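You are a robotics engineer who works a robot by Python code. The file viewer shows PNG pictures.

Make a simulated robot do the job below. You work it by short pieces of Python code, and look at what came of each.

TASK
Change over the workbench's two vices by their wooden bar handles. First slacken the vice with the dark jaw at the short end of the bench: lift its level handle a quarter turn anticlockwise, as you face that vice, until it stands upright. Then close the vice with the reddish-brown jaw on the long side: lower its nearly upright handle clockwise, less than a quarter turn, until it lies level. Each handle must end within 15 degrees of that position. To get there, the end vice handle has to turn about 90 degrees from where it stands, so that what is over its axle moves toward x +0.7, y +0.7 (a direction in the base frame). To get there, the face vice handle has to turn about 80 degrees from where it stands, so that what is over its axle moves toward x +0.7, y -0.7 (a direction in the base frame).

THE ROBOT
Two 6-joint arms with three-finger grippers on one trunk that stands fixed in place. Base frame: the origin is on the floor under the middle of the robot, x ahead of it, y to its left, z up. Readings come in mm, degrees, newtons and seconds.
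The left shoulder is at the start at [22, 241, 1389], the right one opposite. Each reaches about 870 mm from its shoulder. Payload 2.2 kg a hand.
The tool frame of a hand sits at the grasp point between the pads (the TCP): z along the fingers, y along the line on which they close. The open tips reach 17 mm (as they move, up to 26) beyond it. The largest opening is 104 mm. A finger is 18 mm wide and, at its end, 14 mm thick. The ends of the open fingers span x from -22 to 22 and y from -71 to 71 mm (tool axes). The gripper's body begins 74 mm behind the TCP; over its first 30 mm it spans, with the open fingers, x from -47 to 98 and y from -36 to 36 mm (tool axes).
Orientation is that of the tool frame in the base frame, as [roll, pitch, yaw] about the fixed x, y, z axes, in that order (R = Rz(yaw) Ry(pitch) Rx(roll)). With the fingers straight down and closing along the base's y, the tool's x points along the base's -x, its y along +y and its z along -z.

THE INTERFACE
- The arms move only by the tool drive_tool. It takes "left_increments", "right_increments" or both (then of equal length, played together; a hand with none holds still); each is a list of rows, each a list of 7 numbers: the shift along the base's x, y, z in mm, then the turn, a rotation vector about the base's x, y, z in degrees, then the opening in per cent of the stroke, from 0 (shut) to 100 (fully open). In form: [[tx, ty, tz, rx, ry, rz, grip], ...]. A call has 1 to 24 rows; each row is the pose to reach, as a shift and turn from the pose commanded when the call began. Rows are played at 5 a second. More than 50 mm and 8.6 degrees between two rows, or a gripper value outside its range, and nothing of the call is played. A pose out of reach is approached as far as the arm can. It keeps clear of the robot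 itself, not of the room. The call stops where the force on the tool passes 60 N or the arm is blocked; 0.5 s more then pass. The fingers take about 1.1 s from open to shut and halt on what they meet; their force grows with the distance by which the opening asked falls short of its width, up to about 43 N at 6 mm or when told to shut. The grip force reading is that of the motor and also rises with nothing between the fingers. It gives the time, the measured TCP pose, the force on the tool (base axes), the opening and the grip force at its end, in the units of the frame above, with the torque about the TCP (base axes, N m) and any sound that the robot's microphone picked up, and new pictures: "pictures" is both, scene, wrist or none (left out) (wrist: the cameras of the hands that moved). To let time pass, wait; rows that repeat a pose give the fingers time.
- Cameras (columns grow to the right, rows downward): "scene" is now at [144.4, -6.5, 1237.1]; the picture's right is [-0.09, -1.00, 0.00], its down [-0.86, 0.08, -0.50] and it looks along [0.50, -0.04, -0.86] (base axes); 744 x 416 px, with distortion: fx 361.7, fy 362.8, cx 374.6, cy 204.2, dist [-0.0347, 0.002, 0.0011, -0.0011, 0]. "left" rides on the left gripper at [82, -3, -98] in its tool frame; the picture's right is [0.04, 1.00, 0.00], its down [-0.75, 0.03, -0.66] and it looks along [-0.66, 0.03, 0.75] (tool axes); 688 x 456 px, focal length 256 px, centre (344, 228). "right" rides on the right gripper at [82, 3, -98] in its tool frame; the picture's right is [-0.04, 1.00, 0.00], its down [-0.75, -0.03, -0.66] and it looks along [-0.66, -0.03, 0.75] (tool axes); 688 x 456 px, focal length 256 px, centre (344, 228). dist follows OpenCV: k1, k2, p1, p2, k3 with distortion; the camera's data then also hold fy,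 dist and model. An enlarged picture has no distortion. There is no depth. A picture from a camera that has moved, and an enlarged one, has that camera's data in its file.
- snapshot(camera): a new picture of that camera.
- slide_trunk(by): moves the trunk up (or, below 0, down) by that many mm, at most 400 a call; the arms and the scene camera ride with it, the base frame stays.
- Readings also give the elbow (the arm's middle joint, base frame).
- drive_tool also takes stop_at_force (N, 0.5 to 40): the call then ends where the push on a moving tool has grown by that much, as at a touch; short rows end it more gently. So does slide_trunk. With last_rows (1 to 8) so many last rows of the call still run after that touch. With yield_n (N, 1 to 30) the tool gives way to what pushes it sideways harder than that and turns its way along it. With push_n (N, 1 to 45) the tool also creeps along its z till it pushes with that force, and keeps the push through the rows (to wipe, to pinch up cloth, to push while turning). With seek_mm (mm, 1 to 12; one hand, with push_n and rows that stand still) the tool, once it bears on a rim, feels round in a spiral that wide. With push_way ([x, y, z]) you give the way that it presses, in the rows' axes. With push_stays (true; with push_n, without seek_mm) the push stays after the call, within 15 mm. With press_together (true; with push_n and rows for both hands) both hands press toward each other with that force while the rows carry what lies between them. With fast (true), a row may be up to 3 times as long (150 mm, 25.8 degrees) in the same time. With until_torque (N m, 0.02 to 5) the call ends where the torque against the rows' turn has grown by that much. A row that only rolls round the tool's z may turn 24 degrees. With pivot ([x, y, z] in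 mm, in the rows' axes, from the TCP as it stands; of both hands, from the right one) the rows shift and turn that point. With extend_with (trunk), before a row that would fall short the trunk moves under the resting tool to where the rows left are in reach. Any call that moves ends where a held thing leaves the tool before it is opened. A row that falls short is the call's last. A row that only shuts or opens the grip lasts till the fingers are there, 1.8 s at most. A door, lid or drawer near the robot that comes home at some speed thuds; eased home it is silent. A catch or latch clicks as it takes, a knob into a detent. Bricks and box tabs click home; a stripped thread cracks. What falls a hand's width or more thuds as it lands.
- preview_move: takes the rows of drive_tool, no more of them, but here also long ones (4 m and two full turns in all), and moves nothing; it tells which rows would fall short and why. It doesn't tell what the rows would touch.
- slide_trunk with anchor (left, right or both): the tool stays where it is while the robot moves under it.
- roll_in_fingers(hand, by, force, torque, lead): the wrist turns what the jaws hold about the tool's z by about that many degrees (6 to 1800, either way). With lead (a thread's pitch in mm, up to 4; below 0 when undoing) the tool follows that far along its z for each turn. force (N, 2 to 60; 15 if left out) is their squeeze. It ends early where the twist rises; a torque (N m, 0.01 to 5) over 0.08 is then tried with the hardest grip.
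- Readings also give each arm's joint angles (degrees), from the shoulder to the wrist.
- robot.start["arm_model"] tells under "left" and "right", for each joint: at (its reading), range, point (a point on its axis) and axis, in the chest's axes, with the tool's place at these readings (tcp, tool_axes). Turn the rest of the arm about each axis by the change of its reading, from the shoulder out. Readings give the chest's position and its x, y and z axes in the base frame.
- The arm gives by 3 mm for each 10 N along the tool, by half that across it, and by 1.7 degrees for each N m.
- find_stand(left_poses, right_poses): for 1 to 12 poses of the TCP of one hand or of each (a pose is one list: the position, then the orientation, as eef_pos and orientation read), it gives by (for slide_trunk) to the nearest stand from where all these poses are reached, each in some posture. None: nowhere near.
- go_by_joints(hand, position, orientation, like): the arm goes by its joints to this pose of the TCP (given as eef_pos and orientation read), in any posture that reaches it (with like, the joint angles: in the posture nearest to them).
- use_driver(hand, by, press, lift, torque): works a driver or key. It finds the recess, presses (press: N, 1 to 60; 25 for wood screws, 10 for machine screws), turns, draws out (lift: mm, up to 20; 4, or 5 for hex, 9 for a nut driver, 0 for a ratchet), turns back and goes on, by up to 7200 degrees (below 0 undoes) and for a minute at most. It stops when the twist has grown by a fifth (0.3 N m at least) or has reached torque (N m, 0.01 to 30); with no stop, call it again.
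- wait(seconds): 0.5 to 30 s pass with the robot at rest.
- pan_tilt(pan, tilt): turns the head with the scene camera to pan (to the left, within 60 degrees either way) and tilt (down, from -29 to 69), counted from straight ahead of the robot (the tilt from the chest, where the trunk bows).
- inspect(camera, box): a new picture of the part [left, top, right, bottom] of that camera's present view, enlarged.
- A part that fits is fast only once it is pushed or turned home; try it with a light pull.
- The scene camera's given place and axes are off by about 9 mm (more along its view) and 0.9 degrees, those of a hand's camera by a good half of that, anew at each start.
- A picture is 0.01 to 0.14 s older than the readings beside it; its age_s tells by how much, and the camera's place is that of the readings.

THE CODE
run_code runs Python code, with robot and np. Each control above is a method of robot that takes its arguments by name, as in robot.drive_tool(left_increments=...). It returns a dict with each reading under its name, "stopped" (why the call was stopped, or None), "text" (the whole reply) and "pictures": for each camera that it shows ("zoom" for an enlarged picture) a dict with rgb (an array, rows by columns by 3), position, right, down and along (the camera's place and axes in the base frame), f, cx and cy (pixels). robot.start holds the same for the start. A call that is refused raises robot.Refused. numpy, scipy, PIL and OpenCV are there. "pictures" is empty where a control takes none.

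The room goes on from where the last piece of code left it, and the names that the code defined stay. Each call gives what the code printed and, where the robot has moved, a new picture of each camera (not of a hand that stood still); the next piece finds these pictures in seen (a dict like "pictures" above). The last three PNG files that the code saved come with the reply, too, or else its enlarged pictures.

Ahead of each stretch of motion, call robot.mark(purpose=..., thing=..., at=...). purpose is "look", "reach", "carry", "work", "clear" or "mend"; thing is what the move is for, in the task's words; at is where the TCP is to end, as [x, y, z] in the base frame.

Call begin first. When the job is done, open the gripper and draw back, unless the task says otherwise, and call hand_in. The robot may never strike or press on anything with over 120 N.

Request:
begin()

```text
The code runs in /workdir/runs/start0.
time: 0.0
left_eef_pos: [621.3, 107.5, 1143.4]
left_orientation: [179.9, 0.0, -179.9]
left_contact_force: [0.2, 0.3, -0.6]
left_wrist_torque: [-0.01, -0.02, 0.01]
left_grip_width: 103.9
left_grasp_force: 0.0
left_joint angles: [60.2, -14.1, 0.0, 54.8, -7.7, -115.2, 9.0]
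left_elbow: [322.3, 157.8, 1247.7]
right_eef_pos: [554.4, -306.1, 1027.7]
right_orientation: [-180.0, 0.0, -180.0]
right_contact_force: [0.2, 0.1, 0.4]
right_wrist_torque: [-0.04, -0.01, 0.02]
right_grip_width: 104.1
right_grasp_force: 0.1
right_joint angles: [37.8, 8.5, 0.0, 76.7, 7.4, -114.2, -2.2]
right_elbow: [254.6, -290.0, 1141.1]
trunk travel left (down, up): [-581.0, 161.0]
chest position: [2.2, 0.5, 1388.5]
chest axes: [[1.0, 0.0004, -0.0067], [-0.0004, 1.0, 0.0001], [0.0067, -0.0001, 1.0]]
head pan, tilt: [-5.0, 59.7]
at 0 s; pictures: scene, right, left
```

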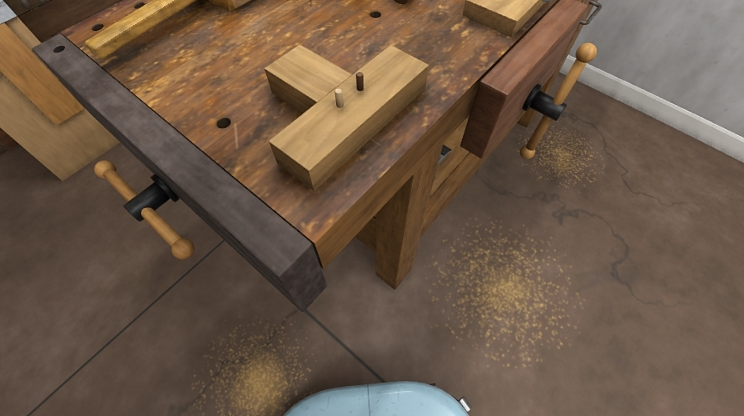

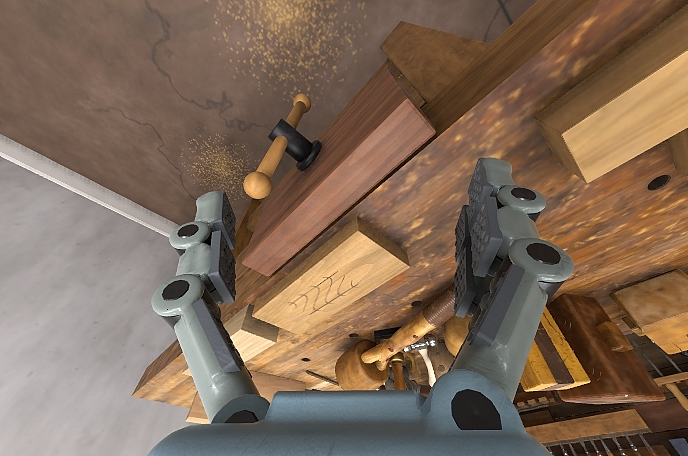

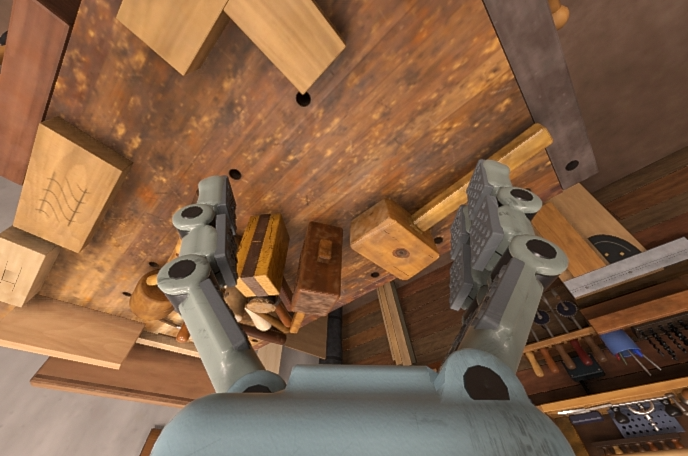

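```python
import json
print(robot.start.keys())
print(robot.start['text'])
print(robot.start['arm_model'])
for k,p in robot.start['pictures'].items():
    print(k,{a:(b if a!='rgb' else b.shape) for a,b in p.items()})
from PIL import Image
z1=robot.inspect(camera='scene',box=[70,130,230,290])
z2=robot.inspect(camera='scene',box=[480,25,630,175])
z3=robot.inspect(camera='right',box=[220,80,350,210])
for z in (z1,z2,z3):
    print(z['text']); print({a:(b if a!='rgb' else b.shape) for a,b in z['pictures']['zoom'].items()})
```

```text
dict_keys(['stopped', 'text', 'time', 'left_eef_pos', 'left_orientation', 'left_contact_force', 'left_wrist_torque', 'left_grip_width', 'left_grasp_force', 'left_joint angles', 'left_elbow', 'right_eef_pos', 'right_orientation', 'right_contact_force', 'right_wrist_torque', 'right_grip_width', 'right_grasp_force', 'right_joint angles', 'right_elbow', 'trunk travel left (down, up)', 'chest position', 'chest axes', 'head pan, tilt', 'pictures', 'arm_model'])
time: 0.0
left_eef_pos: [621.3, 107.5, 1143.4]
left_orientation: [179.9, 0.0, -179.9]
left_contact_force: [0.2, 0.3, -0.6]
left_wrist_torque: [-0.01, -0.02, 0.01]
left_grip_width: 103.9
left_grasp_force: 0.0
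left_joint angles: [60.2, -14.1, 0.0, 54.8, -7.7, -115.2, 9.0]
left_elbow: [322.3, 157.8, 1247.7]
right_eef_pos: [554.4, -306.1, 1027.7]
right_orientation: [-180.0, 0.0, -180.0]
right_contact_force: [0.2, 0.1, 0.4]
right_wrist_torque: [-0.04, -0.01, 0.02]
right_grip_width: 104.1
right_grasp_force: 0.1
right_joint angles: [37.8, 8.5, 0.0, 76.7, 7.4, -114.2, -2.2]
right_elbow: [254.6, -290.0, 1141.1]
trunk travel left (down, up): [-581.0, 161.0]
chest position: [2.2, 0.5, 1388.5]
chest axes: [[1.0, 0.0004, -0.0067], [-0.0004, 1.0, 0.0001], [0.0067, -0.0001, 1.0]]
head pan, tilt: [-5.0, 59.7]
{'left': {'at': [60.22, -14.06, 0.0, 54.78, -7.74, -115.17, 8.97], 'range': [[-66.0, 170.0], [-23.0, 147.0], [0.0, 0.0], [2.0, 144.0], [-164.0, 164.0], [-115.0, 115.0], [-172.0, 172.0]], 'point': [[19.3, 170.3, 0.2], [19.3, 241.3, 0.2], [106.0, 216.3, -49.3], [323.4, 157.9, -138.6], [426.0, 137.7, -122.0], [618.0, 107.5, -29.0], [618.3, 107.5, -84.0]], 'axis': [[0.0, -1.0, 0.0001], [0.4963, 0.0001, 0.8682], [0.0, 0.0, 0.0], [-0.2109, -0.97, 0.1206], [-0.8911, 0.14, -0.4317], [-0.1548, -0.9879, -0.0009], [-0.0072, 0.0002, 1.0]], 'slides': [False, False, False, False, False, False, False], 'tcp': [619.5, 107.5, -241.2], 'tool_axes': [[-1.0, -0.0011, -0.0072], [-0.0011, 1.0, -0.0002], [0.0072, -0.0002, -1.0]]}, 'right': {'at': [37.77, 8.49, 0.0, 76.68, 7.37, -114.22, -2.17], 'range': [[-66.0, 170.0], [-23.0, 147.0], [0.0, 0.0], [2.0, 144.0], [-164.0, 164.0], [-115.0, 115.0], [-172.0, 172.0]], 'point': [[19.3, -170.1, 0.3], [19.3, -241.1, 0.3], [81.7, -256.3, -80.2], [251.4, -291.7, -249.3], [355.9, -299.6, -234.5], [551.6, -306.9, -144.8], [552.0, -306.9, -199.8]], 'axis': [[0.0, -1.0, 0.0001], [-0.7901, 0.0, -0.6129], [0.0, 0.0, 0.0], [-0.0904, -0.989, 0.1167], [0.9085, -0.034, 0.4164],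 [-0.0374, -0.9993, 0.0001], [0.0068, -0.0003, -1.0]], 'slides': [False, False, False, False, False, False, False], 'tcp': [553.1, -306.9, -357.0], 'tool_axes': [[-1.0, -0.0005, -0.0068], [-0.0005, 1.0, -0.0003], [0.0068, -0.0003, -1.0]]}}
scene {'position': array([ 144.4,   -6.5, 1237.1]), 'right': array([-0.0875, -0.9962,  0.    ]), 'down': array([-0.8599,  0.0755, -0.5048]), 'along': array([ 0.5029, -0.0441, -0.8632]), 'f': 361.7, 'cx': 374.6, 'cy': 204.2, 'fy': 362.8, 'dist': array([-0.0347,  0.002 ,  0.0011, -0.0011,  0.    ]), 'model': 'radial', 'age_s': 0.018, 'rgb': (416, 744, 3)}
right {'position': array([ 470.2, -304.6, 1125. ]), 'right': array([ 3.950e-02,  9.992e-01, -1.000e-04]), 'down': array([ 0.7526, -0.0297,  0.6578]), 'along': array([ 0.6573, -0.026 , -0.7532]), 'f': 256.0, 'cx': 344.0, 'cy': 228.0, 'age_s': 0.032, 'rgb': (456, 688, 3)}
left {'position': array([ 539.5,  104.4, 1241.3]), 'right': array([-4.31e-02,  9.99e-01,  5.00e-04]), 'down': array([0.7544, 0.0322, 0.6557]), 'along': array([ 0.6551,  0.0286, -0.755 ]), 'f': 256.0, 'cx': 344.0, 'cy': 228.0, 'age_s': 0.032, 'rgb': (456, 688, 3)}
2.55 times; it has an f, cx and cy of its own
{'position': array([ 144.4,   -6.5, 1237.1]), 'right': array([-0.0875, -0.9962,  0.    ]), 'down': array([-0.8599,  0.0755, -0.5048]), 'along': array([ 0.5029, -0.0441, -0.8632]), 'f': 922.4, 'cx': 954.9, 'cy': 194.2, 'age_s': 0.018, 'rgb': (417, 744, 3)}
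2.69 times; it has an f, cx and cy of its own
{'position': array([ 144.4,   -6.5, 1237.1]), 'right': array([-0.0875, -0.9962,  0.    ]), 'down': array([-0.8599,  0.0755, -0.5048]), 'along': array([ 0.5029, -0.0441, -0.8632]), 'f': 972.6, 'cx': -124.5, 'cy': 495.5, 'age_s': 0.018, 'rgb': (417, 744, 3)}
3.51 times; it has an f, cx and cy of its own
{'position': array([ 470.2, -304.6, 1125. ]), 'right': array([ 3.950e-02,  9.992e-01, -1.000e-04]), 'down': array([ 0.7526, -0.0297,  0.6578]), 'along': array([ 0.6573, -0.026 , -0.7532]), 'f': 897.9, 'cx': 551.0, 'cy': 519.1, 'age_s': 0.032, 'rgb': (456, 688, 3)}
at 0 s; pictures: 002_zoom.png, 003_zoom.png, 004_zoom.png
```

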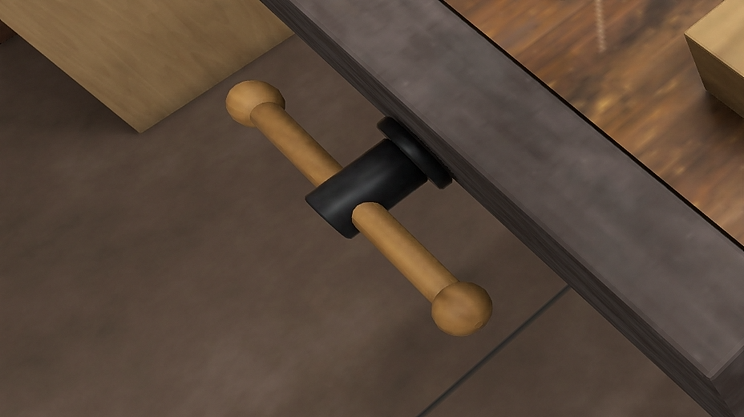

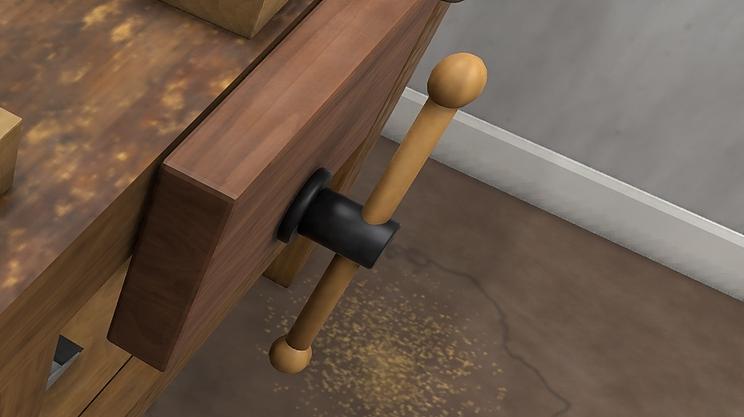

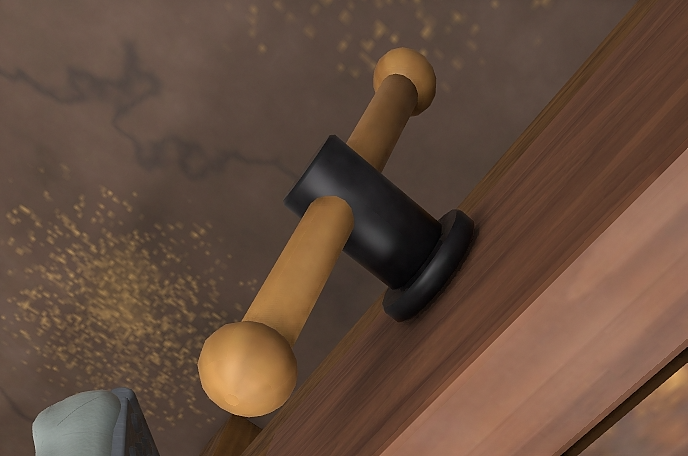

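```python
import cv2
def ray(p,u,v):
    if 'dist' in p:
        K=np.array([[p['f'],0,p['cx']],[0,p['fy'],p['cy']],[0,0,1]])
        x,y=cv2.undistortPoints(np.array([[[u,v]]],float),K,p['dist'])[0,0]
    else:
        x,y=(u-p['cx'])/p['f'],(v-p['cy'])/p['f']
    d=x*p['right']+y*p['down']+p['along']
    return np.array(p['position'],float),d/np.linalg.norm(d)
def tri(*rs):
    A=np.zeros((3,3));b=np.zeros(3)
    for o,d in rs:
        M=np.eye(3)-np.outer(d,d);A+=M;b+=M@o
    X=np.linalg.solve(A,b)
    return X,[round(np.linalg.norm(np.cross(X-o,d)),1) for o,d in rs]
def proj(p,X):
    v=np.array(X)-p['position'];x,y,z=v@p['right'],v@p['down'],v@p['along']
    x/=z;y/=z
    if 'dist' in p:
        k1,k2,p1,p2,k3=p['dist'];r2=x*x+y*y;c=1+k1*r2+k2*r2*r2
        x,y=x*c+2*p1*x*y+p2*(r2+2*x*x),y*c+p1*(r2+2*y*y)+2*p2*x*y
    return np.array([p['f']*x+p['cx'],p.get('fy',p['f'])*y+p['cy']])
def onz(r,z):
    o,d=r;return o+d*(z-o[2])/d[2]
np.set_printoptions(precision=2,suppress=True)
Z1,Z2,Z3=[z['pictures']['zoom'] for z in (z1,z2,z3)]
S0,R0,L0=[robot.start['pictures'][k] for k in ('scene','right','left')]
T=tri(ray(Z2,457.5,80.5),ray(Z3,248,368));B=tri(ray(Z2,290,354),ray(Z3,405,80))
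print(T,B,np.linalg.norm(T[0]-B[0]),(T[0]+B[0])/2,T[0]-B[0])
print('jaw corner',tri(ray(Z2,236,199),ray(R0,408,98)),tri(ray(Z2,163,162),ray(R0,436,133)))
print('dog hole',tri(ray(S0,224,123),ray(L0,303,100),ray(R0,659,182)))
print('dog hole end jaw',tri(ray(S0,59,48),ray(L0,572,166)))
z4=robot.inspect(camera='left',box=[500,0,620,80]);Z4=z4['pictures']['zoom']
z5=robot.inspect(camera='scene',box=[0,0,372,208]);Z5=z5['pictures']['zoom']
z6=robot.inspect(camera='scene',box=[150,150,450,330]);Z6=z6['pictures']['zoom']
```

```text
(array([ 643.27, -420.79,  839.79]), [np.float64(3.0), np.float64(3.0)]) (array([ 605.63, -384.64,  617.73]), [np.float64(2.8), np.float64(2.8)]) 228.10828070221646 [ 624.45 -402.71  728.76] [ 37.64 -36.15 222.06]
jaw corner (array([ 542.36, -244.09,  851.28]), [np.float64(0.5), np.float64(0.5)]) (array([ 577.53, -210.41,  850.59]), [np.float64(0.7), np.float64(0.7)])
dog hole (array([623.76, 116.49, 827.23]), [np.float64(102.3), np.float64(71.2), np.float64(41.3)])
dog hole end jaw (array([722.42, 485.85, 855.93]), [np.float64(2.0), np.float64(2.0)])
at 0 s; pictures: 005_zoom.png, 006_zoom.png, 007_zoom.png
```

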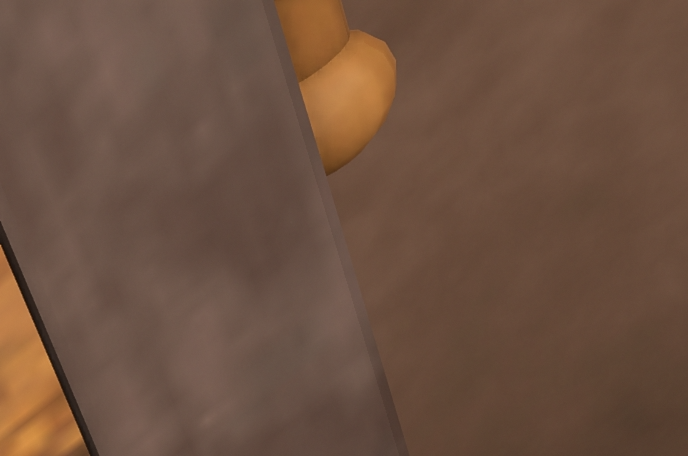

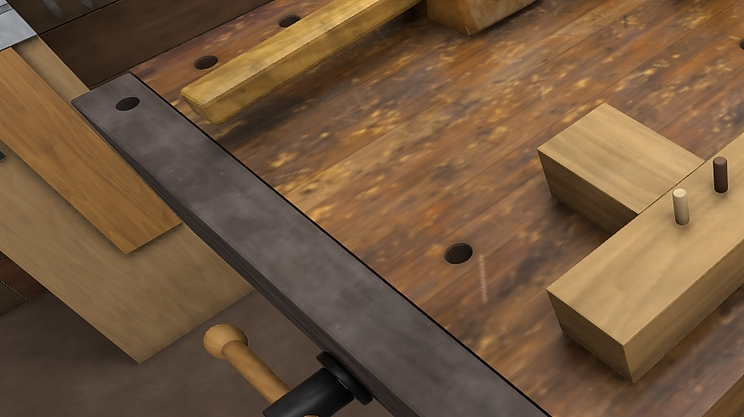

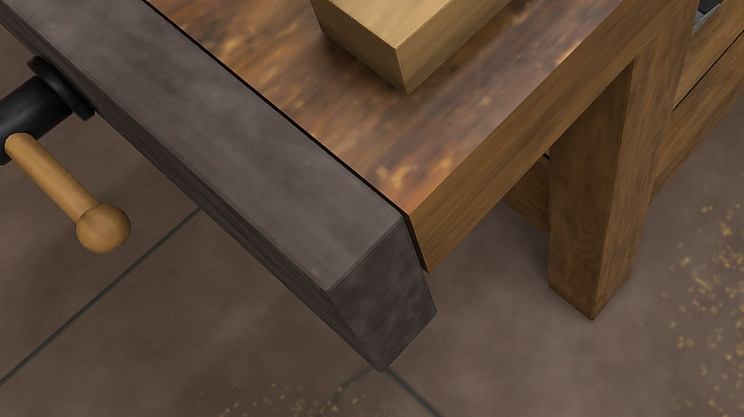

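```python
print('hole',tri(ray(Z5,458,253),ray(L0,303,100)))
print('far ball',tri(ray(Z1,255,103),ray(Z4,326,103)))
h=852
pts={'jaw outer far':(Z5,72,100),'jaw inner far':(Z5,131,72),'jaw outer near':(Z6,328,291),'jaw inner near':(Z6,403,214),'bench corner':(Z6,411,214),'bench long':(Z6,620,0),'facejaw o':(Z2,236,199),'facejaw i':(Z2,163,162),'facejaw o2':(Z2,423,0),'facejaw i2':(Z2,322,0),'fj R far o':(R0,240,262),'fj R far i':(R0,269,277),'fj R near o':(R0,408,98)}
P={}
for k,(p,u,v) in pts.items():
    P[k]=onz(ray(p,u,v),h);print(k,P[k])
def ang(a,b):
    d=P[a]-P[b];return np.degrees(np.arctan2(d[1],d[0]))
print(ang('jaw outer far','jaw outer near'),ang('jaw inner far','jaw inner near'),ang('bench long','bench corner'),ang('facejaw o2','facejaw o'),ang('facejaw i2','facejaw i'),ang('fj R far o','fj R near o'))
zs=[robot.inspect(camera='scene',box=b)['pictures']['zoom'] for b in ([80,150,170,220],[120,195,210,265],[540,35,620,105])]
```

```text
hole (array([578.66, 118.3 , 870.12]), [np.float64(83.9), np.float64(83.9)])
far ball (array([540.16, 421.57, 745.66]), [np.float64(1.9), np.float64(1.9)])
jaw outer far [733.26 536.95 852.  ]
jaw inner far [769.95 499.89 852.  ]
jaw outer near [285.95  86.66 852.  ]
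jaw inner near [323.44  50.59 852.  ]
bench corner [323.08  46.55 852.  ]
bench long [450.68 -77.28 852.  ]
facejaw o [ 542.15 -243.41  852.  ]
facejaw i [ 575.14 -209.88  852.  ]
facejaw o2 [ 711.05 -415.32  852.  ]
facejaw i2 [ 716.82 -349.58  852.  ]
fj R far o [ 774.12 -483.32  852.  ]
fj R far i [ 813.93 -445.79  852.  ]
fj R near o [ 541.76 -244.62  852.  ]
45.18982737874661 45.17743069026552 -44.141474832026645 -45.50533182532535 -44.5949797282202 -45.77110705960533
at 0 s; pictures: 008_zoom.png, 009_zoom.png, 010_zoom.png
```

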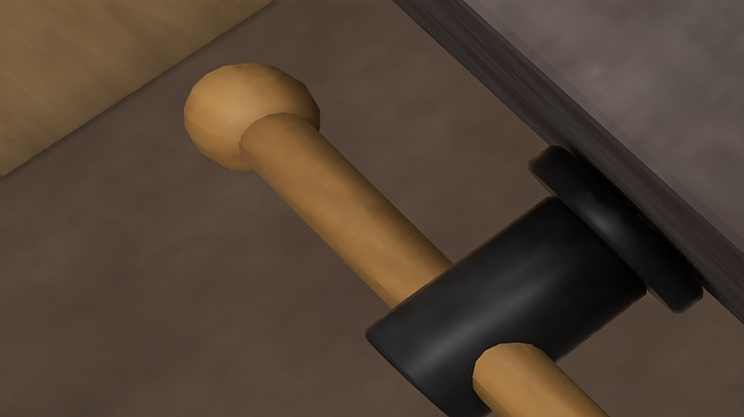

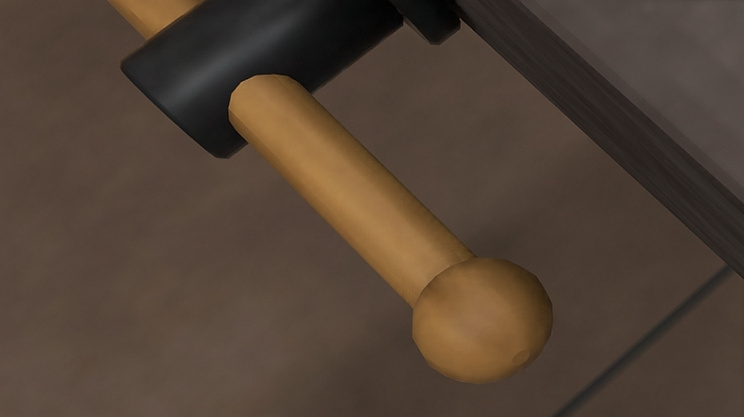

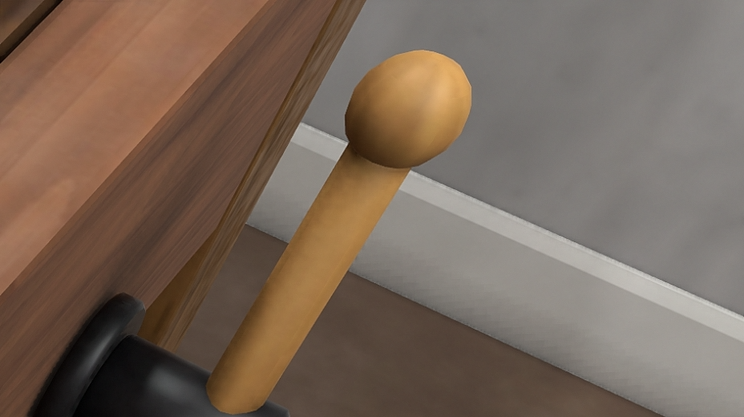

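```python
def cone(p,pts):
    D=np.array([ray(p,*q)[1] for q in pts])
    n=np.linalg.lstsq(D,np.ones(len(D)),rcond=None)[0]
    c=1/np.linalg.norm(n);return (np.array(p['position']),n*c),np.sqrt(1-c*c)
cf=cone(zs[0],[(184,116),(188,93),(206,73),(233,64),(263,66),(293,79),(314,101),(320,122),(240,170),(214,161),(194,143)])
cn=cone(zs[1],[(412,322),(421,353),(444,376),(480,384),(515,374),(542,350),(553,317),(538,278),(510,260),(482,257)])
ct=cone(zs[2],[(345,120),(354,90),(379,63),(420,50),(450,58),(470,84),(469,112),(453,143),(428,162),(400,168),(365,159)])
ctr=cone(Z3,[(198,365),(207,339),(240,321),(278,331),(297,370),(287,400),(250,417),(215,403)])
cbr=cone(Z3,[(374,78),(382,56),(404,47),(426,56),(436,80),(432,101),(420,113)])
cfl=cone(Z4,[(360,30),(385,41),(396,62),(395,90),(381,124),(355,156),(328,175)])
T=tri(ct[0],ctr[0])[0]
print(T,ct[1]*np.linalg.norm(T-ct[0][0]),ctr[1]*np.linalg.norm(T-ctr[0][0]),cbr[1]*np.linalg.norm(B[0]-ctr[0][0]))
F=tri(cf[0],cfl[0]);print(F,cf[1]*np.linalg.norm(F[0]-cf[0][0]),cfl[1]*np.linalg.norm(F[0]-cfl[0][0]))
for z in (730,740,745,750,760):
    a,b=onz(cf[0],z),onz(cn[0],z)
    print(z,a,b,(a+b)/2,np.linalg.norm(a-b),np.degrees(np.arctan2(*(a-b)[1::-1])),cf[1]*np.linalg.norm(a-cf[0][0]),cn[1]*np.linalg.norm(b-cf[0][0]), 'standoff',((a+b)/2-P['jaw outer near'])@np.array([-1,1,0])/2**.5,'along',((a+b)/2-P['jaw outer near'])@np.array([1,1,0])/2**.5)
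print('face standoff',((T+B[0])/2-P['facejaw o'])@np.array([-1,-1,0])/2**.5, np.linalg.norm(P['jaw outer far']-P['jaw outer near'])/2)
```

```text
[ 644.19 -421.15  838.82] 16.261582887330658 17.468895753829397 16.301384219887098
(array([541.35, 422.33, 742.96]), [np.float64(1.0), np.float64(1.0)]) 15.484411686910484 16.161779621018947
730 [551.56 432.22 730.  ] [386.98 265.78 730.  ] [469.27 349.   730.  ] 234.07072024417116 45.322886075035754 15.87307603053492 16.118478636628563 standoff 55.87398070492026 along 315.13422447403326
740 [543.53 423.57 740.  ] [382.2  260.41 740.  ] [462.86 341.99 740.  ] 229.45485117999903 45.32288607503574 15.560059346832793 15.80062261934147 standoff 55.44683973505459 along 305.64703071127093
745 [539.51 419.25 745.  ] [379.81 257.73 745.  ] [459.66 338.49 745.  ] 227.146916647913 45.32288607503574 15.403551004981729 15.641694610697922 standoff 55.2332692501218 along 300.9034338298899
750 [535.5  414.92 750.  ] [377.41 255.04 750.  ] [456.46 334.98 750.  ] 224.83898211582687 45.32288607503573 15.247042663130664 15.482766602054374 standoff 55.0196987651889 along 296.15983694850877
760 [527.47 406.27 760.  ] [372.63 249.67 760.  ] [450.05 327.97 760.  ] 220.2231130516547 45.32288607503573 14.934025979428537 15.16491058476728 standoff 54.592557795323245 along 286.6726431857465
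face standoff 54.24892284399744 317.3553933890385
at 0 s; pictures: none, as the robot has not moved
```

```python
from scipy.spatial.transform import Rotation as Rot, Slerp
from scipy.optimize import least_squares
s=2**-.5
up=np.array([0,0,1.])
HE=np.array([465,344,737.]); aE=np.array([s,-s,0]); tE=np.array([s,s,0])   # a: into the bench
HF=np.array([625,-403,730.]); aF=np.array([s,s,0]); tF=np.array([s,-s,0])
wE=np.cross(up,tE); wF=np.cross(up,tF); print(wE,wF)
def rv(w,deg): return Rot.from_rotvec(np.array(w)*np.radians(deg)).as_matrix()
def frame(x,z): return np.column_stack([x,np.cross(z,x),z])
def pose(p,R): return [float(v) for v in list(p)+list(Rot.from_matrix(R).as_euler('xyz',degrees=True))]
AM=robot.start['arm_model']
def fk(side,q,cp,cA):
    m=AM[side];R=np.eye(3);t=np.zeros(3);pts=[]
    for i in range(7):
        p=np.array(m['point'][i]);pts.append(R@p+t)
        Ri=rv(m['axis'][i],q[i]-m['at'][i]);t=t+R@(p-Ri@p);R=R@Ri
    C=np.array(cA).T
    return cp+C@(R@np.array(m['tcp'])+t),C@R@np.array(m['tool_axes']).T,[cp+C@p for p in pts]
idx=[0,1,3,4,5,6]
def ik(side,p,R,q0,cp,cA):
    rg=np.array(AM[side]['range'])[idx]
    def full(x):
        q=np.zeros(7);q[idx]=x;return q
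    def f(x):
        pp,RR,_=fk(side,full(x),cp,cA)
        return np.r_[pp-p,200*Rot.from_matrix(RR@R.T).as_rotvec()]
    r=least_squares(f,np.clip(np.array(q0)[idx],rg[:,0]+.01,rg[:,1]-.01),bounds=(rg[:,0],rg[:,1]))
    return full(r.x),np.linalg.norm(r.fun)
cp0=np.array(robot.start['chest position']);cA0=robot.start['chest axes']
def arcE(th,sx,a=0,r=65,back=0):
    z=aE*np.cos(np.radians(a))-up*np.sin(np.radians(a));Q=rv(wE,th)
    return HE+Q@(-tE*r-z*back),Q@frame(-tE*sx,z)
def arcF(th,sx,a=0,r=65,back=0):
    z=aF*np.cos(np.radians(a))+tF*np.sin(np.radians(a));Q=rv(wF,th)
    return HF+Q@(up*r-z*back),Q@frame(up*sx,z)
import warnings;warnings.filterwarnings('ignore')
for sx in (1,-1):
  for a in (0,15,30):
    print('L',sx,a,robot.find_stand(left_poses=[pose(*arcE(t,sx,a,back=b)) for t,b in ((0,80),(0,0),(45,0),(89,0),(89,80))])['text'])
    print('R',sx,a,robot.find_stand(right_poses=[pose(*arcF(t,sx,a,back=b)) for t,b in ((12,80),(12,0),(45,0),(90,0),(90,80))])['text'])
```

```text
[-0.71  0.71  0.  ] [ 0.71  0.71 -0.  ]
L 1 0 by: -300.0
R 1 0 by: -400.0
L 1 15 by: -200.0
R 1 15 by: -400.0
L 1 30 by: None
R 1 30 by: None
L -1 0 by: -300.0
R -1 0 by: -400.0
L -1 15 by: -200.0
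R -1 15 by: -400.0
L -1 30 by: None
R -1 30 by: None
at 0 s; pictures: scene
```

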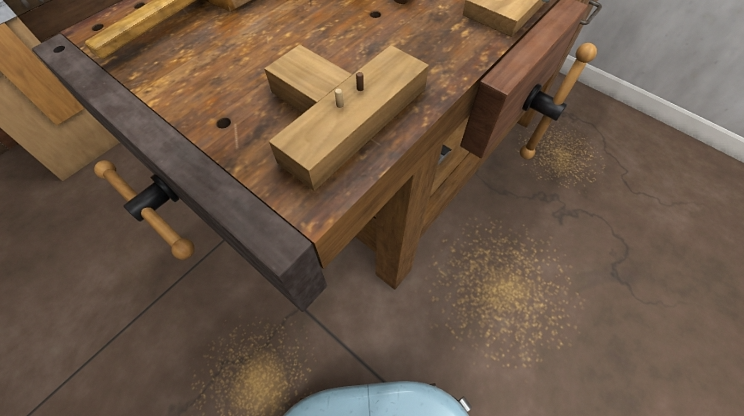

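```python
st=robot.start
def cur(r,side): return np.array(r[side+'_eef_pos']),Rot.from_euler('xyz',r[side+'_orientation'],degrees=True).as_matrix()
def interp(A,B,n):
    sl=Slerp([0,1],Rot.from_matrix([A[1],B[1]]))
    return [(A[0]+(B[0]-A[0])*t,sl(t).as_matrix()) for t in np.linspace(0,1,n+1)[1:]]
for side,arc,t0 in (('left',arcE,0),('right',arcF,12)):
  for sx in (1,-1):
    for a in (0,15):
        d=400
        q=np.array(st[side+'_joint angles'])
        pre=arc(t0,sx,a,back=70)
        print('---',side,sx,a,'rot',np.degrees(Rot.from_matrix(pre[1]@cur(st,side)[1].T).magnitude()).round())
        for i,(p,R) in enumerate(interp(cur(st,side),(pre[0]+up*d,pre[1]),12)):
            q,e=ik(side,p,R,q,cp0,cA0)
            if i%4==3 or e>1: print('in',i,q.round(),round(e,1))
        for t,b in [(t0,0)]+[(t,0) for t in (30,50,70,90)]+[(90,70)]:
            p,R=arc(t,sx,a,back=b);q,e=ik(side,p,R,q,cp0-up*d,cA0);pts=fk(side,q,cp0-up*d,cA0)[2]
            print(t,b,q.round(),round(e,1),'elbow',pts[3].round(),'wrist',pts[5].round())
```

```text
--- left 1 0 rot 98.0
in 0 [  53.  -11.    0.   68.   -0. -115.   11.] 16.6
in 1 [  45.   -6.    0.   83.   12. -115.   16.] 22.4
in 2 [  39.    1.    0.   93.   26. -115.   23.] 15.8
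in 3 [  35.    7.    0.  100.   37. -115.   31.] 0.0
in 7 [ -0.  51.   0. 117.  89. -55.  41.] 0.0
in 9 [-28.  77.   0. 116. 164. -23. -20.] 5.7
in 10 [-26.  67.   0. 110. 164. -33. -23.] 29.8
in 11 [-23.  60.   0. 103. 164. -45. -24.] 53.9
0 0 [-24.  58.   0. 114. 164. -27. -24.] 2.3 elbow [-25. 534. 813.] wrist [271. 448. 736.]
30 0 [-21.  62.   0. 115. 164. -26.  10.] 13.8 elbow [ -9. 545. 828.] wrist [289. 452. 765.]
50 0 [-18.  64.   0. 113. 164. -27.  34.] 17.0 elbow [  3. 551. 838.] wrist [303. 462. 782.]
70 0 [-16.  66.   0. 111. 164. -28.  56.] 15.7 elbow [ 12. 555. 845.] wrist [316. 478. 794.]
90 0 [-14.  66.   0. 108. 164. -31.  78.] 10.1 elbow [ 18. 557. 848.] wrist [326. 494. 800.]
90 70 [-12.  68.   0.  95. 164. -51.  78.] 57.1 elbow [ 24. 560. 855.] wrist [335. 562. 788.]
--- left 1 15 rot 86.0
in 0 [  54.  -11.    0.   67.   -2. -115.   11.] 18.2
in 1 [  46.   -7.    0.   81.    8. -115.   15.] 27.6
in 2 [  40.   -1.    0.   92.   21. -115.   22.] 26.6
in 3 [  35.    6.    0.  100.   34. -115.   30.] 15.6
in 7 [  8.  47.   0. 120.  79. -71.  53.] 0.0
in 9 [-27.  90.   0. 121. 147. -16.   7.] 13.3
in 10 [-28.  84.   0. 116. 164. -22. -12.] 38.3
in 11 [-27.  76.   0. 110. 164. -32. -14.] 62.3
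0 0 [-29.  76.   0. 121. 164. -13. -15.] 1.6 elbow [  8. 575. 902.] wrist [276. 443. 791.]
30 0 [-23.  79.   0. 116. 164. -26.  20.] 3.7 elbow [ 22. 579. 916.] wrist [304. 468. 816.]
50 0 [-18.  76.   0. 112. 161. -35.  44.] 0.0 elbow [ 23. 574. 898.] wrist [320. 489. 822.]
70 0 [-10.  67.   0. 105. 152. -45.  70.] 0.0 elbow [ 28. 558. 851.] wrist [341. 510. 817.]
90 0 [ -3.  60.   0.  98. 149. -53.  91.] 0.0 elbow [ 41. 539. 815.] wrist [359. 528. 802.]
90 70 [ -9.  69.   0.  90. 164. -63.  79.] 13.1 elbow [ 31. 563. 863.] wrist [341. 593. 799.]
--- left -1 0 rot 149.0
in 0 [  50.  -16.    0.   74.  -17. -115.   -5.] 4.4
in 3 [  24.  -16.    0.  115.  -19. -102.  -43.] 0.0
in 7 [-12.  35.   0. 136.  25. -48. -48.] 0.0
in 10 [ -50.   90.    0.  120. -113.  -39.   92.] 8.5
in 11 [ -52.   90.    0.  112. -132.  -51.  101.] 11.8
0 0 [-65. 121.   0. 114. -98. -68.  82.] 0.0 elbow [ 193.  537. 1033.] wrist [269. 448. 737.]
30 0 [ -54.  110.    0.  117. -106.  -54.  118.] 0.0 elbow [ 134.  564. 1033.] wrist [275. 454. 769.]
50 0 [ -47.  104.    0.  116. -113.  -47.  146.] 0.0 elbow [ 103.  575. 1023.] wrist [285. 465. 787.]
70 0 [ -44.  103.    0.  114. -117.  -46.  172.] 0.0 elbow [  97.  576. 1024.] wrist [299. 478. 798.]
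90 0 [-50. 111.   0. 116. -97. -54. 172.] 35.4 elbow [ 136.  562. 1044.] wrist [296. 458. 790.]
90 70 [ -55.  103.    0.  112. -107.  -63.  172.] 64.0 elbow [ 101.  576. 1007.] wrist [260. 490. 745.]
--- left -1 15 rot 145.0
in 0 [  50.  -16.    0.   73.  -16. -115.   -6.] 8.1
in 1 [  42.  -17.    0.   88.  -20. -115.  -20.] 2.5
in 3 [  28.  -14.    0.  112.  -17. -109.  -45.] 0.0
in 7 [ -3.  37.   0. 137.  34. -67. -51.] 0.0
in 9 [-35.  90.   0. 133. -32. -17.  28.] 18.2
in 10 [ -41.   90.    0.  123. -107.  -19.   90.] 41.0
in 11 [ -43.   90.    0.  112. -145.  -37.  117.] 50.8
0 0 [ -45.  102.    0.  121. -112.  -28.   92.] 0.0 elbow [  93.  578. 1017.] wrist [274. 443. 792.]
30 0 [ -34.   93.    0.  117. -155.  -26.  164.] 0.0 elbow [ 57. 584. 988.] wrist [300. 469. 817.]
50 0 [ -40.  106.    0.  111. -138.  -42.  172.] 1.4 elbow [ 104.  572. 1038.] wrist [321. 489. 821.]
70 0 [ -53.  118.    0.  107. -117.  -61.  172.] 28.9 elbow [ 168.  545. 1060.] wrist [332. 491. 792.]
90 0 [ -58.  121.    0.  109. -102.  -68.  172.] 71.6 elbow [ 188.  536. 1054.] wrist [315. 471. 770.]
90 70 [ -64.  115.    0.  102. -111.  -78.  172.] 94.6 elbow [ 163.  554. 1024.] wrist [289. 522. 733.]
--- right 1 0 rot 157.0
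in 0 [  42.   13.    0.   69.   20. -115.    8.] 4.9
in 1 [  46.   18.    0.   62.   32. -115.   17.] 6.9
in 2 [  49.   22.    0.   54.   42. -115.   25.] 4.3
in 3 [  52.   25.    0.   47.   52. -115.   32.] 0.0
in 7 [  51.   36.    0.   35.   91. -105.   66.] 0.0
in 11 [ 23.  48.   0.  65. 130. -63. 108.] 0.0
12 0 [ 31.  38.   0.  62. 118. -62. 111.] 0.0 elbow [ 186. -454.  774.] wrist [ 484. -563.  794.]
30 0 [ 36.  37.   0.  54. 117. -66. 126.] 0.0 elbow [ 207. -448.  785.] wrist [ 498. -576.  786.]
50 0 [ 42.  36.   0.  42. 116. -70. 140.] 0.0 elbow [ 230. -440.  800.] wrist [ 510. -588.  772.]
70 0 [ 49.  34.   0.  28. 114. -75. 152.] 0.0 elbow [ 254. -432.  822.] wrist [ 518. -596.  752.]
90 0 [ 57.  33.   0.  11. 112. -79. 162.] 2.8 elbow [ 280. -426.  855.] wrist [ 518. -597.  732.]
90 70 [ 59.  38.   0.   2. 111. -87. 158.] 0.7 elbow [ 268. -453.  875.] wrist [ 472. -649.  730.]
--- right 1 15 rot 166.0
in 0 [  41.   14.    0.   71.   21. -115.    9.] 2.9
in 1 [  44.   19.    0.   66.   35. -115.   20.] 1.8
in 3 [  46.   27.    0.   58.   59. -111.   40.] 0.0
in 7 [ 33.  41.   0.  62. 103. -87.  79.] 0.0
in 11 [  7.  55.   0.  88. 130. -33. 117.] 0.0
12 0 [ 21.  41.   0.  80. 108. -40. 126.] 0.0 elbow [ 142. -465.  756.] wrist [ 452. -519.  805.]
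30 0 [ 26.  40.   0.  74. 103. -47. 145.] 0.0 elbow [ 164. -461.  766.] wrist [ 469. -537.  814.]
50 0 [ 33.  39.   0.  64. 100. -56. 161.] 0.0 elbow [ 192. -454.  778.] wrist [ 490. -558.  814.]
70 0 [ 41.  36.   0.  50.  99. -65. 172.] 2.5 elbow [ 223. -445.  798.] wrist [ 511. -580.  802.]
90 0 [ 60.  33.   0.  15.  94. -78. 172.] 9.5 elbow [ 284. -430.  869.] wrist [ 536. -603.  780.]
90 70 [ 58.  40.   0.  16.  97. -85. 172.] 18.4 elbow [ 261. -460.  873.] wrist [ 496. -660.  794.]
--- right -1 0 rot 95.0
in 3 [ 27.  29.   0.  92.  45. -92.  -3.] 0.0
in 7 [ 18.  47.   0.  88.  87. -59. -26.] 0.0
in 11 [ 23.  48.   0.  65. 130. -63. -72.] 0.0
12 0 [ 31.  38.   0.  62. 118. -62. -69.] 0.0 elbow [ 186. -454.  774.] wrist [ 485. -563.  794.]
30 0 [ 36.  37.   0.  54. 117. -66. -54.] 0.0 elbow [ 207. -448.  785.] wrist [ 498. -576.  786.]
50 0 [ 42.  36.   0.  42. 116. -70. -40.] 0.0 elbow [ 230. -440.  800.] wrist [ 510. -588.  772.]
70 0 [ 49.  34.   0.  28. 114. -75. -28.] 0.0 elbow [ 254. -432.  822.] wrist [ 518. -596.  752.]
90 0 [ 57.  33.   0.  11. 112. -79. -18.] 2.8 elbow [ 280. -426.  855.] wrist [ 518. -597.  732.]
90 70 [ 59.  38.   0.   2. 111. -87. -22.] 0.7 elbow [ 268. -453.  875.] wrist [ 472. -649.  730.]
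--- right -1 15 rot 89.0
in 3 [ 26.  27.   0.  96.  38. -94.   1.] 0.0
in 7 [ 12.  48.   0.  99.  71. -53.  -7.] 0.0
in 11 [  7.  55.   0.  88. 130. -33. -63.] 0.0
12 0 [ 21.  41.   0.  80. 108. -40. -54.] 0.0 elbow [ 142. -465.  756.] wrist [ 452. -520.  805.]
30 0 [ 26.  40.   0.  74. 103. -47. -35.] 0.0 elbow [ 164. -461.  766.] wrist [ 469. -537.  814.]
50 0 [ 33.  39.   0.  64. 100. -56. -19.] 0.0 elbow [ 192. -454.  778.] wrist [ 490. -558.  814.]
70 0 [ 40.  37.   0.  51.  99. -65.  -7.] 0.0 elbow [ 221. -445.  796.] wrist [ 510. -578.  804.]
90 0 [ 49.  35.   0.  34.  97. -73.   3.] 0.0 elbow [ 253. -435.  823.] wrist [ 526. -594.  785.]
90 70 [ 41.  43.   0.  44. 105. -76.   7.] 0.0 elbow [ 209. -472.  816.] wrist [ 478. -642.  803.]
at 0 s; pictures: none, as the robot has not moved
```

```python
side='left'
for d in (200,250,300,350,420):
  for sx,q0 in ((1,[-20,50,0,100,160,-40,-24]),(-1,[-20,50,0,100,-10,40,-24])):
    for a in (0,15):
        print('---',d,sx,a);q=np.array(q0)
        for t,b in [(0,60),(0,0),(45,0),(90,0),(90,60)]:
            p,R=arcE(t,sx,a,back=b);q,e=ik(side,p,R,q,cp0-up*d,cA0);pts=fk(side,q,cp0-up*d,cA0)[2]
            print(t,b,q.round(),round(e,1),'elbow',pts[3].round())
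```

```text
--- 200 1 0
0 60 [-17.  34.   0.  77. 147. -58. -34.] 0.0 elbow [-36. 434. 908.]
0 0 [-11.  28.   0.  77. 137. -55. -28.] 0.0 elbow [ -9. 401. 885.]
45 0 [-12.  33.   0.  84. 139. -50.  22.] 0.0 elbow [-11. 428. 901.]
90 0 [ -6.  36.   0.  79. 139. -53.  71.] 0.0 elbow [ 19. 442. 908.]
90 60 [-13.  43.   0.  79. 151. -56.  64.] 0.0 elbow [ -9. 476. 938.]
--- 200 1 15
0 60 [-24.  43.   0.  93. 134. -41. -16.] 0.0 elbow [-53. 475. 946.]
0 0 [-15.  32.   0.  90. 117. -44.  -7.] 0.0 elbow [-25. 425. 901.]
45 0 [ -8.  37.   0.  85. 123. -58.  38.] 0.0 elbow [ 12. 448. 913.]
90 0 [  5.  35.   0.  66. 131. -75.  74.] 0.0 elbow [ 73. 438. 910.]
90 60 [  2.  40.   0.  61. 137. -80.  70.] 0.0 elbow [ 61. 464. 928.]
--- 200 -1 0
0 60 [-17.  34.   0.  77. -33.  58. -34.] 0.0 elbow [-36. 434. 908.]
0 0 [-11.  28.   0.  77. -43.  55. -28.] 0.0 elbow [ -9. 401. 885.]
45 0 [-12.  33.   0.  84. -41.  50.  22.] 0.0 elbow [-11. 428. 901.]
90 0 [ -6.  36.   0.  79. -41.  53.  71.] 0.0 elbow [ 19. 442. 908.]
90 60 [-13.  43.   0.  79. -29.  56.  64.] 0.0 elbow [ -9. 476. 938.]
--- 200 -1 15
0 60 [-24.  43.   0.  93. -46.  41. -16.] 0.0 elbow [-53. 475. 946.]
0 0 [-15.  32.   0.  90. -63.  44.  -7.] 0.0 elbow [-25. 425. 901.]
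45 0 [ -8.  37.   0.  85. -57.  58.  38.] 0.0 elbow [ 12. 448. 913.]
90 0 [  5.  35.   0.  66. -49.  75.  74.] 0.0 elbow [ 73. 438. 910.]
90 60 [  2.  40.   0.  62. -43.  80.  70.] 0.0 elbow [ 60. 464. 928.]
--- 250 1 0
0 60 [-23.  41.   0.  89. 153. -51. -32.] 0.0 elbow [-53. 466. 887.]
0 0 [-15.  33.   0.  89. 139. -48. -23.] 0.0 elbow [-27. 428. 852.]
45 0 [-16.  39.   0.  95. 142. -44.  27.] 0.0 elbow [-23. 458. 874.]
90 0 [ -9.  42.   0.  89. 142. -46.  76.] 0.0 elbow [  8. 471. 882.]
90 60 [-19.  51.   0.  89. 159. -49.  64.] 0.0 elbow [-20. 509. 925.]
--- 250 1 15
0 60 [-29.  52.   0. 102. 143. -33. -16.] 0.0 elbow [-54. 514. 941.]
0 0 [-18.  39.   0.  99. 117. -38.   2.] 0.0 elbow [-33. 456. 875.]
45 0 [-11.  43.   0.  94. 126. -52.  44.] 0.0 elbow [  4. 478. 888.]
90 0 [  1.  40.   0.  77. 134. -69.  80.] 0.0 elbow [ 56. 462. 876.]
90 60 [ -3.  46.   0.  73. 143. -73.  75.] 0.0 elbow [ 40. 491. 901.]
--- 250 -1 0
0 60 [-23.  41.   0.  89. -27.  51. -32.] 0.0 elbow [-53. 466. 888.]
0 0 [-15.  33.   0.  89. -41.  48. -23.] 0.0 elbow [-27. 428. 852.]
45 0 [-16.  39.   0.  95. -38.  44.  27.] 0.0 elbow [-23. 458. 874.]
90 0 [-10.  42.   0.  89. -38.  46.  76.] 0.0 elbow [  7. 471. 882.]
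90 60 [-19.  51.   0.  89. -21.  49.  64.] 0.0 elbow [-20. 509. 925.]
--- 250 -1 15
0 60 [-29.  53.   0. 102. -37.  33. -16.] 0.0 elbow [-54. 514. 941.]
0 0 [-18.  39.   0.  99. -63.  38.   2.] 0.0 elbow [-33. 456. 875.]
45 0 [-11.  43.   0.  94. -54.  52.  44.] 0.0 elbow [  4. 478. 888.]
90 0 [  1.  40.   0.  77. -46.  69.  80.] 0.0 elbow [ 56. 462. 876.]
90 60 [ -3.  46.   0.  73. -37.  73.  75.] 0.0 elbow [ 40. 491. 901.]
--- 300 1 0
0 60 [-28.  50.   0.  99. 163. -43. -34.] 0.0 elbow [-58. 503. 879.]
0 0 [-19.  39.   0.  99. 142. -41. -19.] 0.0 elbow [-36. 459. 827.]
45 0 [-18.  47.   0. 103. 148. -36.  29.] 0.0 elbow [-26. 493. 857.]
90 0 [-12.  49.   0.  97. 147. -40.  78.] 0.0 elbow [  3. 502. 864.]
90 60 [-19.  58.   0.  94. 164. -46.  66.] 13.6 elbow [-11. 533. 908.]
--- 300 1 15
0 60 [-35.  66.   0. 110. 164. -26. -27.] 3.9 elbow [-34. 555. 956.]
0 0 [-20.  47.   0. 108. 118. -32.   9.] 0.0 elbow [-33. 492. 859.]
45 0 [-13.  51.   0. 102. 131. -46.  48.] 0.0 elbow [  2. 510. 874.]
90 0 [ -1.  46.   0.  85. 138. -64.  85.] 0.0 elbow [ 47. 487. 848.]
90 60 [ -6.  54.   0.  82. 150. -67.  77.] 0.0 elbow [ 27. 518. 883.]
--- 300 -1 0
0 60 [-28.  50.   0.  99. -17.  43. -34.] 0.0 elbow [-58. 504. 879.]
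0 0 [-19.  39.   0.  99. -38.  41. -19.] 0.0 elbow [-36. 459. 827.]
45 0 [-18.  47.   0. 103. -32.  36.  29.] 0.0 elbow [-26. 493. 857.]
90 0 [-12.  49.   0.  97. -33.  40.  78.] 0.0 elbow [  3. 502. 864.]
90 60 [-25.  62.   0.  97.  -5.  43.  58.] 0.0 elbow [-18. 546. 932.]
--- 300 -1 15
0 60 [-36.  68.   0. 110.  -9.  25. -33.] 0.0 elbow [-32. 560. 967.]
0 0 [-20.  47.   0. 108. -62.  32.   9.] 0.0 elbow [-33. 492. 859.]
45 0 [-13.  51.   0. 102. -49.  46.  48.] 0.0 elbow [  2. 510. 874.]
90 0 [ -1.  46.   0.  85. -42.  63.  85.] 0.0 elbow [ 46. 487. 848.]
90 60 [ -7.  54.   0.  82. -30.  67.  77.] 0.0 elbow [ 27. 519. 883.]
--- 350 1 0
0 60 [-27.  55.   0. 102. 164. -42. -30.] 23.6 elbow [-41. 523. 850.]
0 0 [-22.  48.   0. 107. 149. -34. -18.] 0.0 elbow [-37. 496. 813.]
45 0 [-22.  58.   0. 111. 161. -29.  24.] 0.0 elbow [-19. 531. 857.]
90 0 [-15.  59.   0. 104. 158. -33.  77.] 0.0 elbow [  5. 536. 859.]
90 60 [-16.  63.   0.  96. 164. -47.  72.] 33.9 elbow [  6. 548. 881.]
--- 350 1 15
0 60 [-31.  71.   0. 112. 164. -27. -21.] 30.6 elbow [-12. 566. 928.]
0 0 [-23.  58.   0. 115. 125. -24.  12.] 0.0 elbow [-23. 533. 861.]
45 0 [-15.  62.   0. 108. 140. -40.  48.] 0.0 elbow [  7. 544. 874.]
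90 0 [ -2.  52.   0.  92. 143. -58.  89.] 0.0 elbow [ 42. 513. 828.]
90 60 [-10.  63.   0.  89. 159. -62.  77.] 0.0 elbow [ 22. 547. 878.]
--- 350 -1 0
0 60 [-35.  63.   0. 107.   4.  38. -47.] 0.0 elbow [-44. 548. 894.]
0 0 [-22.  48.   0. 107. -31.  34. -18.] 0.0 elbow [-37. 496. 813.]
45 0 [-22.  58.   0. 111. -19.  29.  24.] 0.0 elbow [-19. 531. 857.]
90 0 [-15.  59.   0. 104. -22.  33.  76.] 0.0 elbow [  5. 536. 859.]
90 60 [-42.  89.   0. 104.  40.  47.  27.] 0.0 elbow [  40.  585. 1014.]
--- 350 -1 15
0 60 [-48.  90.   0. 114.  43.  32. -73.] 15.2 elbow [  42.  585. 1016.]
0 0 [-65. 122.   0. 115.  86.  53. -99.] 0.0 elbow [ 198.  534. 1088.]
45 0 [-57. 118.   0. 108.  62.  53. -32.] 0.0 elbow [ 174.  544. 1101.]
90 0 [-66. 127.   0.  93.  65.  77.  18.] 2.5 elbow [ 222.  516. 1093.]
90 60 [-64. 117.   0.  89.  55.  78.  24.] 0.0 elbow [ 176.  547. 1080.]
--- 420 1 0
0 60 [-22.  62.   0. 106. 164. -42. -22.] 56.1 elbow [-12. 544. 806.]
0 0 [-23.  61.   0. 115. 164. -25. -22.] 10.4 elbow [-17. 541. 801.]
45 0 [-17.  66.   0. 115. 164. -25.  31.] 23.4 elbow [  8. 555. 826.]
90 0 [-12.  69.   0. 108. 164. -30.  80.] 15.8 elbow [ 24. 561. 840.]
90 60 [-10.  69.   0.  97. 164. -48.  80.] 57.1 elbow [ 29. 563. 845.]
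--- 420 1 15
0 60 [-25.  78.   0. 113. 164. -30. -11.] 62.8 elbow [ 18. 578. 892.]
0 0 [-27.  78.   0. 122. 164. -13. -12.] 10.1 elbow [ 17. 578. 893.]
45 0 [-18.  80.   0. 113. 164. -33.  38.] 6.7 elbow [ 30. 579. 900.]
90 0 [ -3.  63.   0. 100. 153. -51.  91.] 0.0 elbow [ 41. 548. 812.]
90 60 [ -8.  70.   0.  92. 164. -61.  82.] 15.0 elbow [ 35. 565. 850.]
--- 420 -1 0
0 60 [-49.  90.   0. 113.  48.  49. -78.] 18.4 elbow [ 41. 585. 945.]
0 0 [-58. 114.   0. 117.  77.  59. -95.] 0.0 elbow [ 157.  555. 1015.]
45 0 [-35.  90.   0. 118.  50.  33. -27.] 2.7 elbow [ 46. 585. 951.]
90 0 [-35.  97.   0. 112.  52.  39.  24.] 0.0 elbow [ 71. 582. 986.]
90 60 [-35.  90.   0. 103.  35.  50.  36.] 33.5 elbow [ 46. 585. 951.]
--- 420 -1 15
0 60 [-40.  90.   0. 114.  33.  34. -58.] 54.4 elbow [ 45. 585. 949.]
0 0 [-35.  90.   0. 122.  42.  16. -65.] 5.8 elbow [ 46. 585. 951.]
45 0 [-26.  90.   0. 114.   9.  31.  16.] 3.1 elbow [ 48. 585. 955.]
90 0 [-48. 117.   0. 100.  53.  65.  29.] 0.0 elbow [ 157.  548. 1047.]
90 60 [-32.  95.   0.  96.  23.  59.  51.] 0.0 elbow [ 62. 584. 975.]
at 0 s; pictures: none, as the robot has not moved
```

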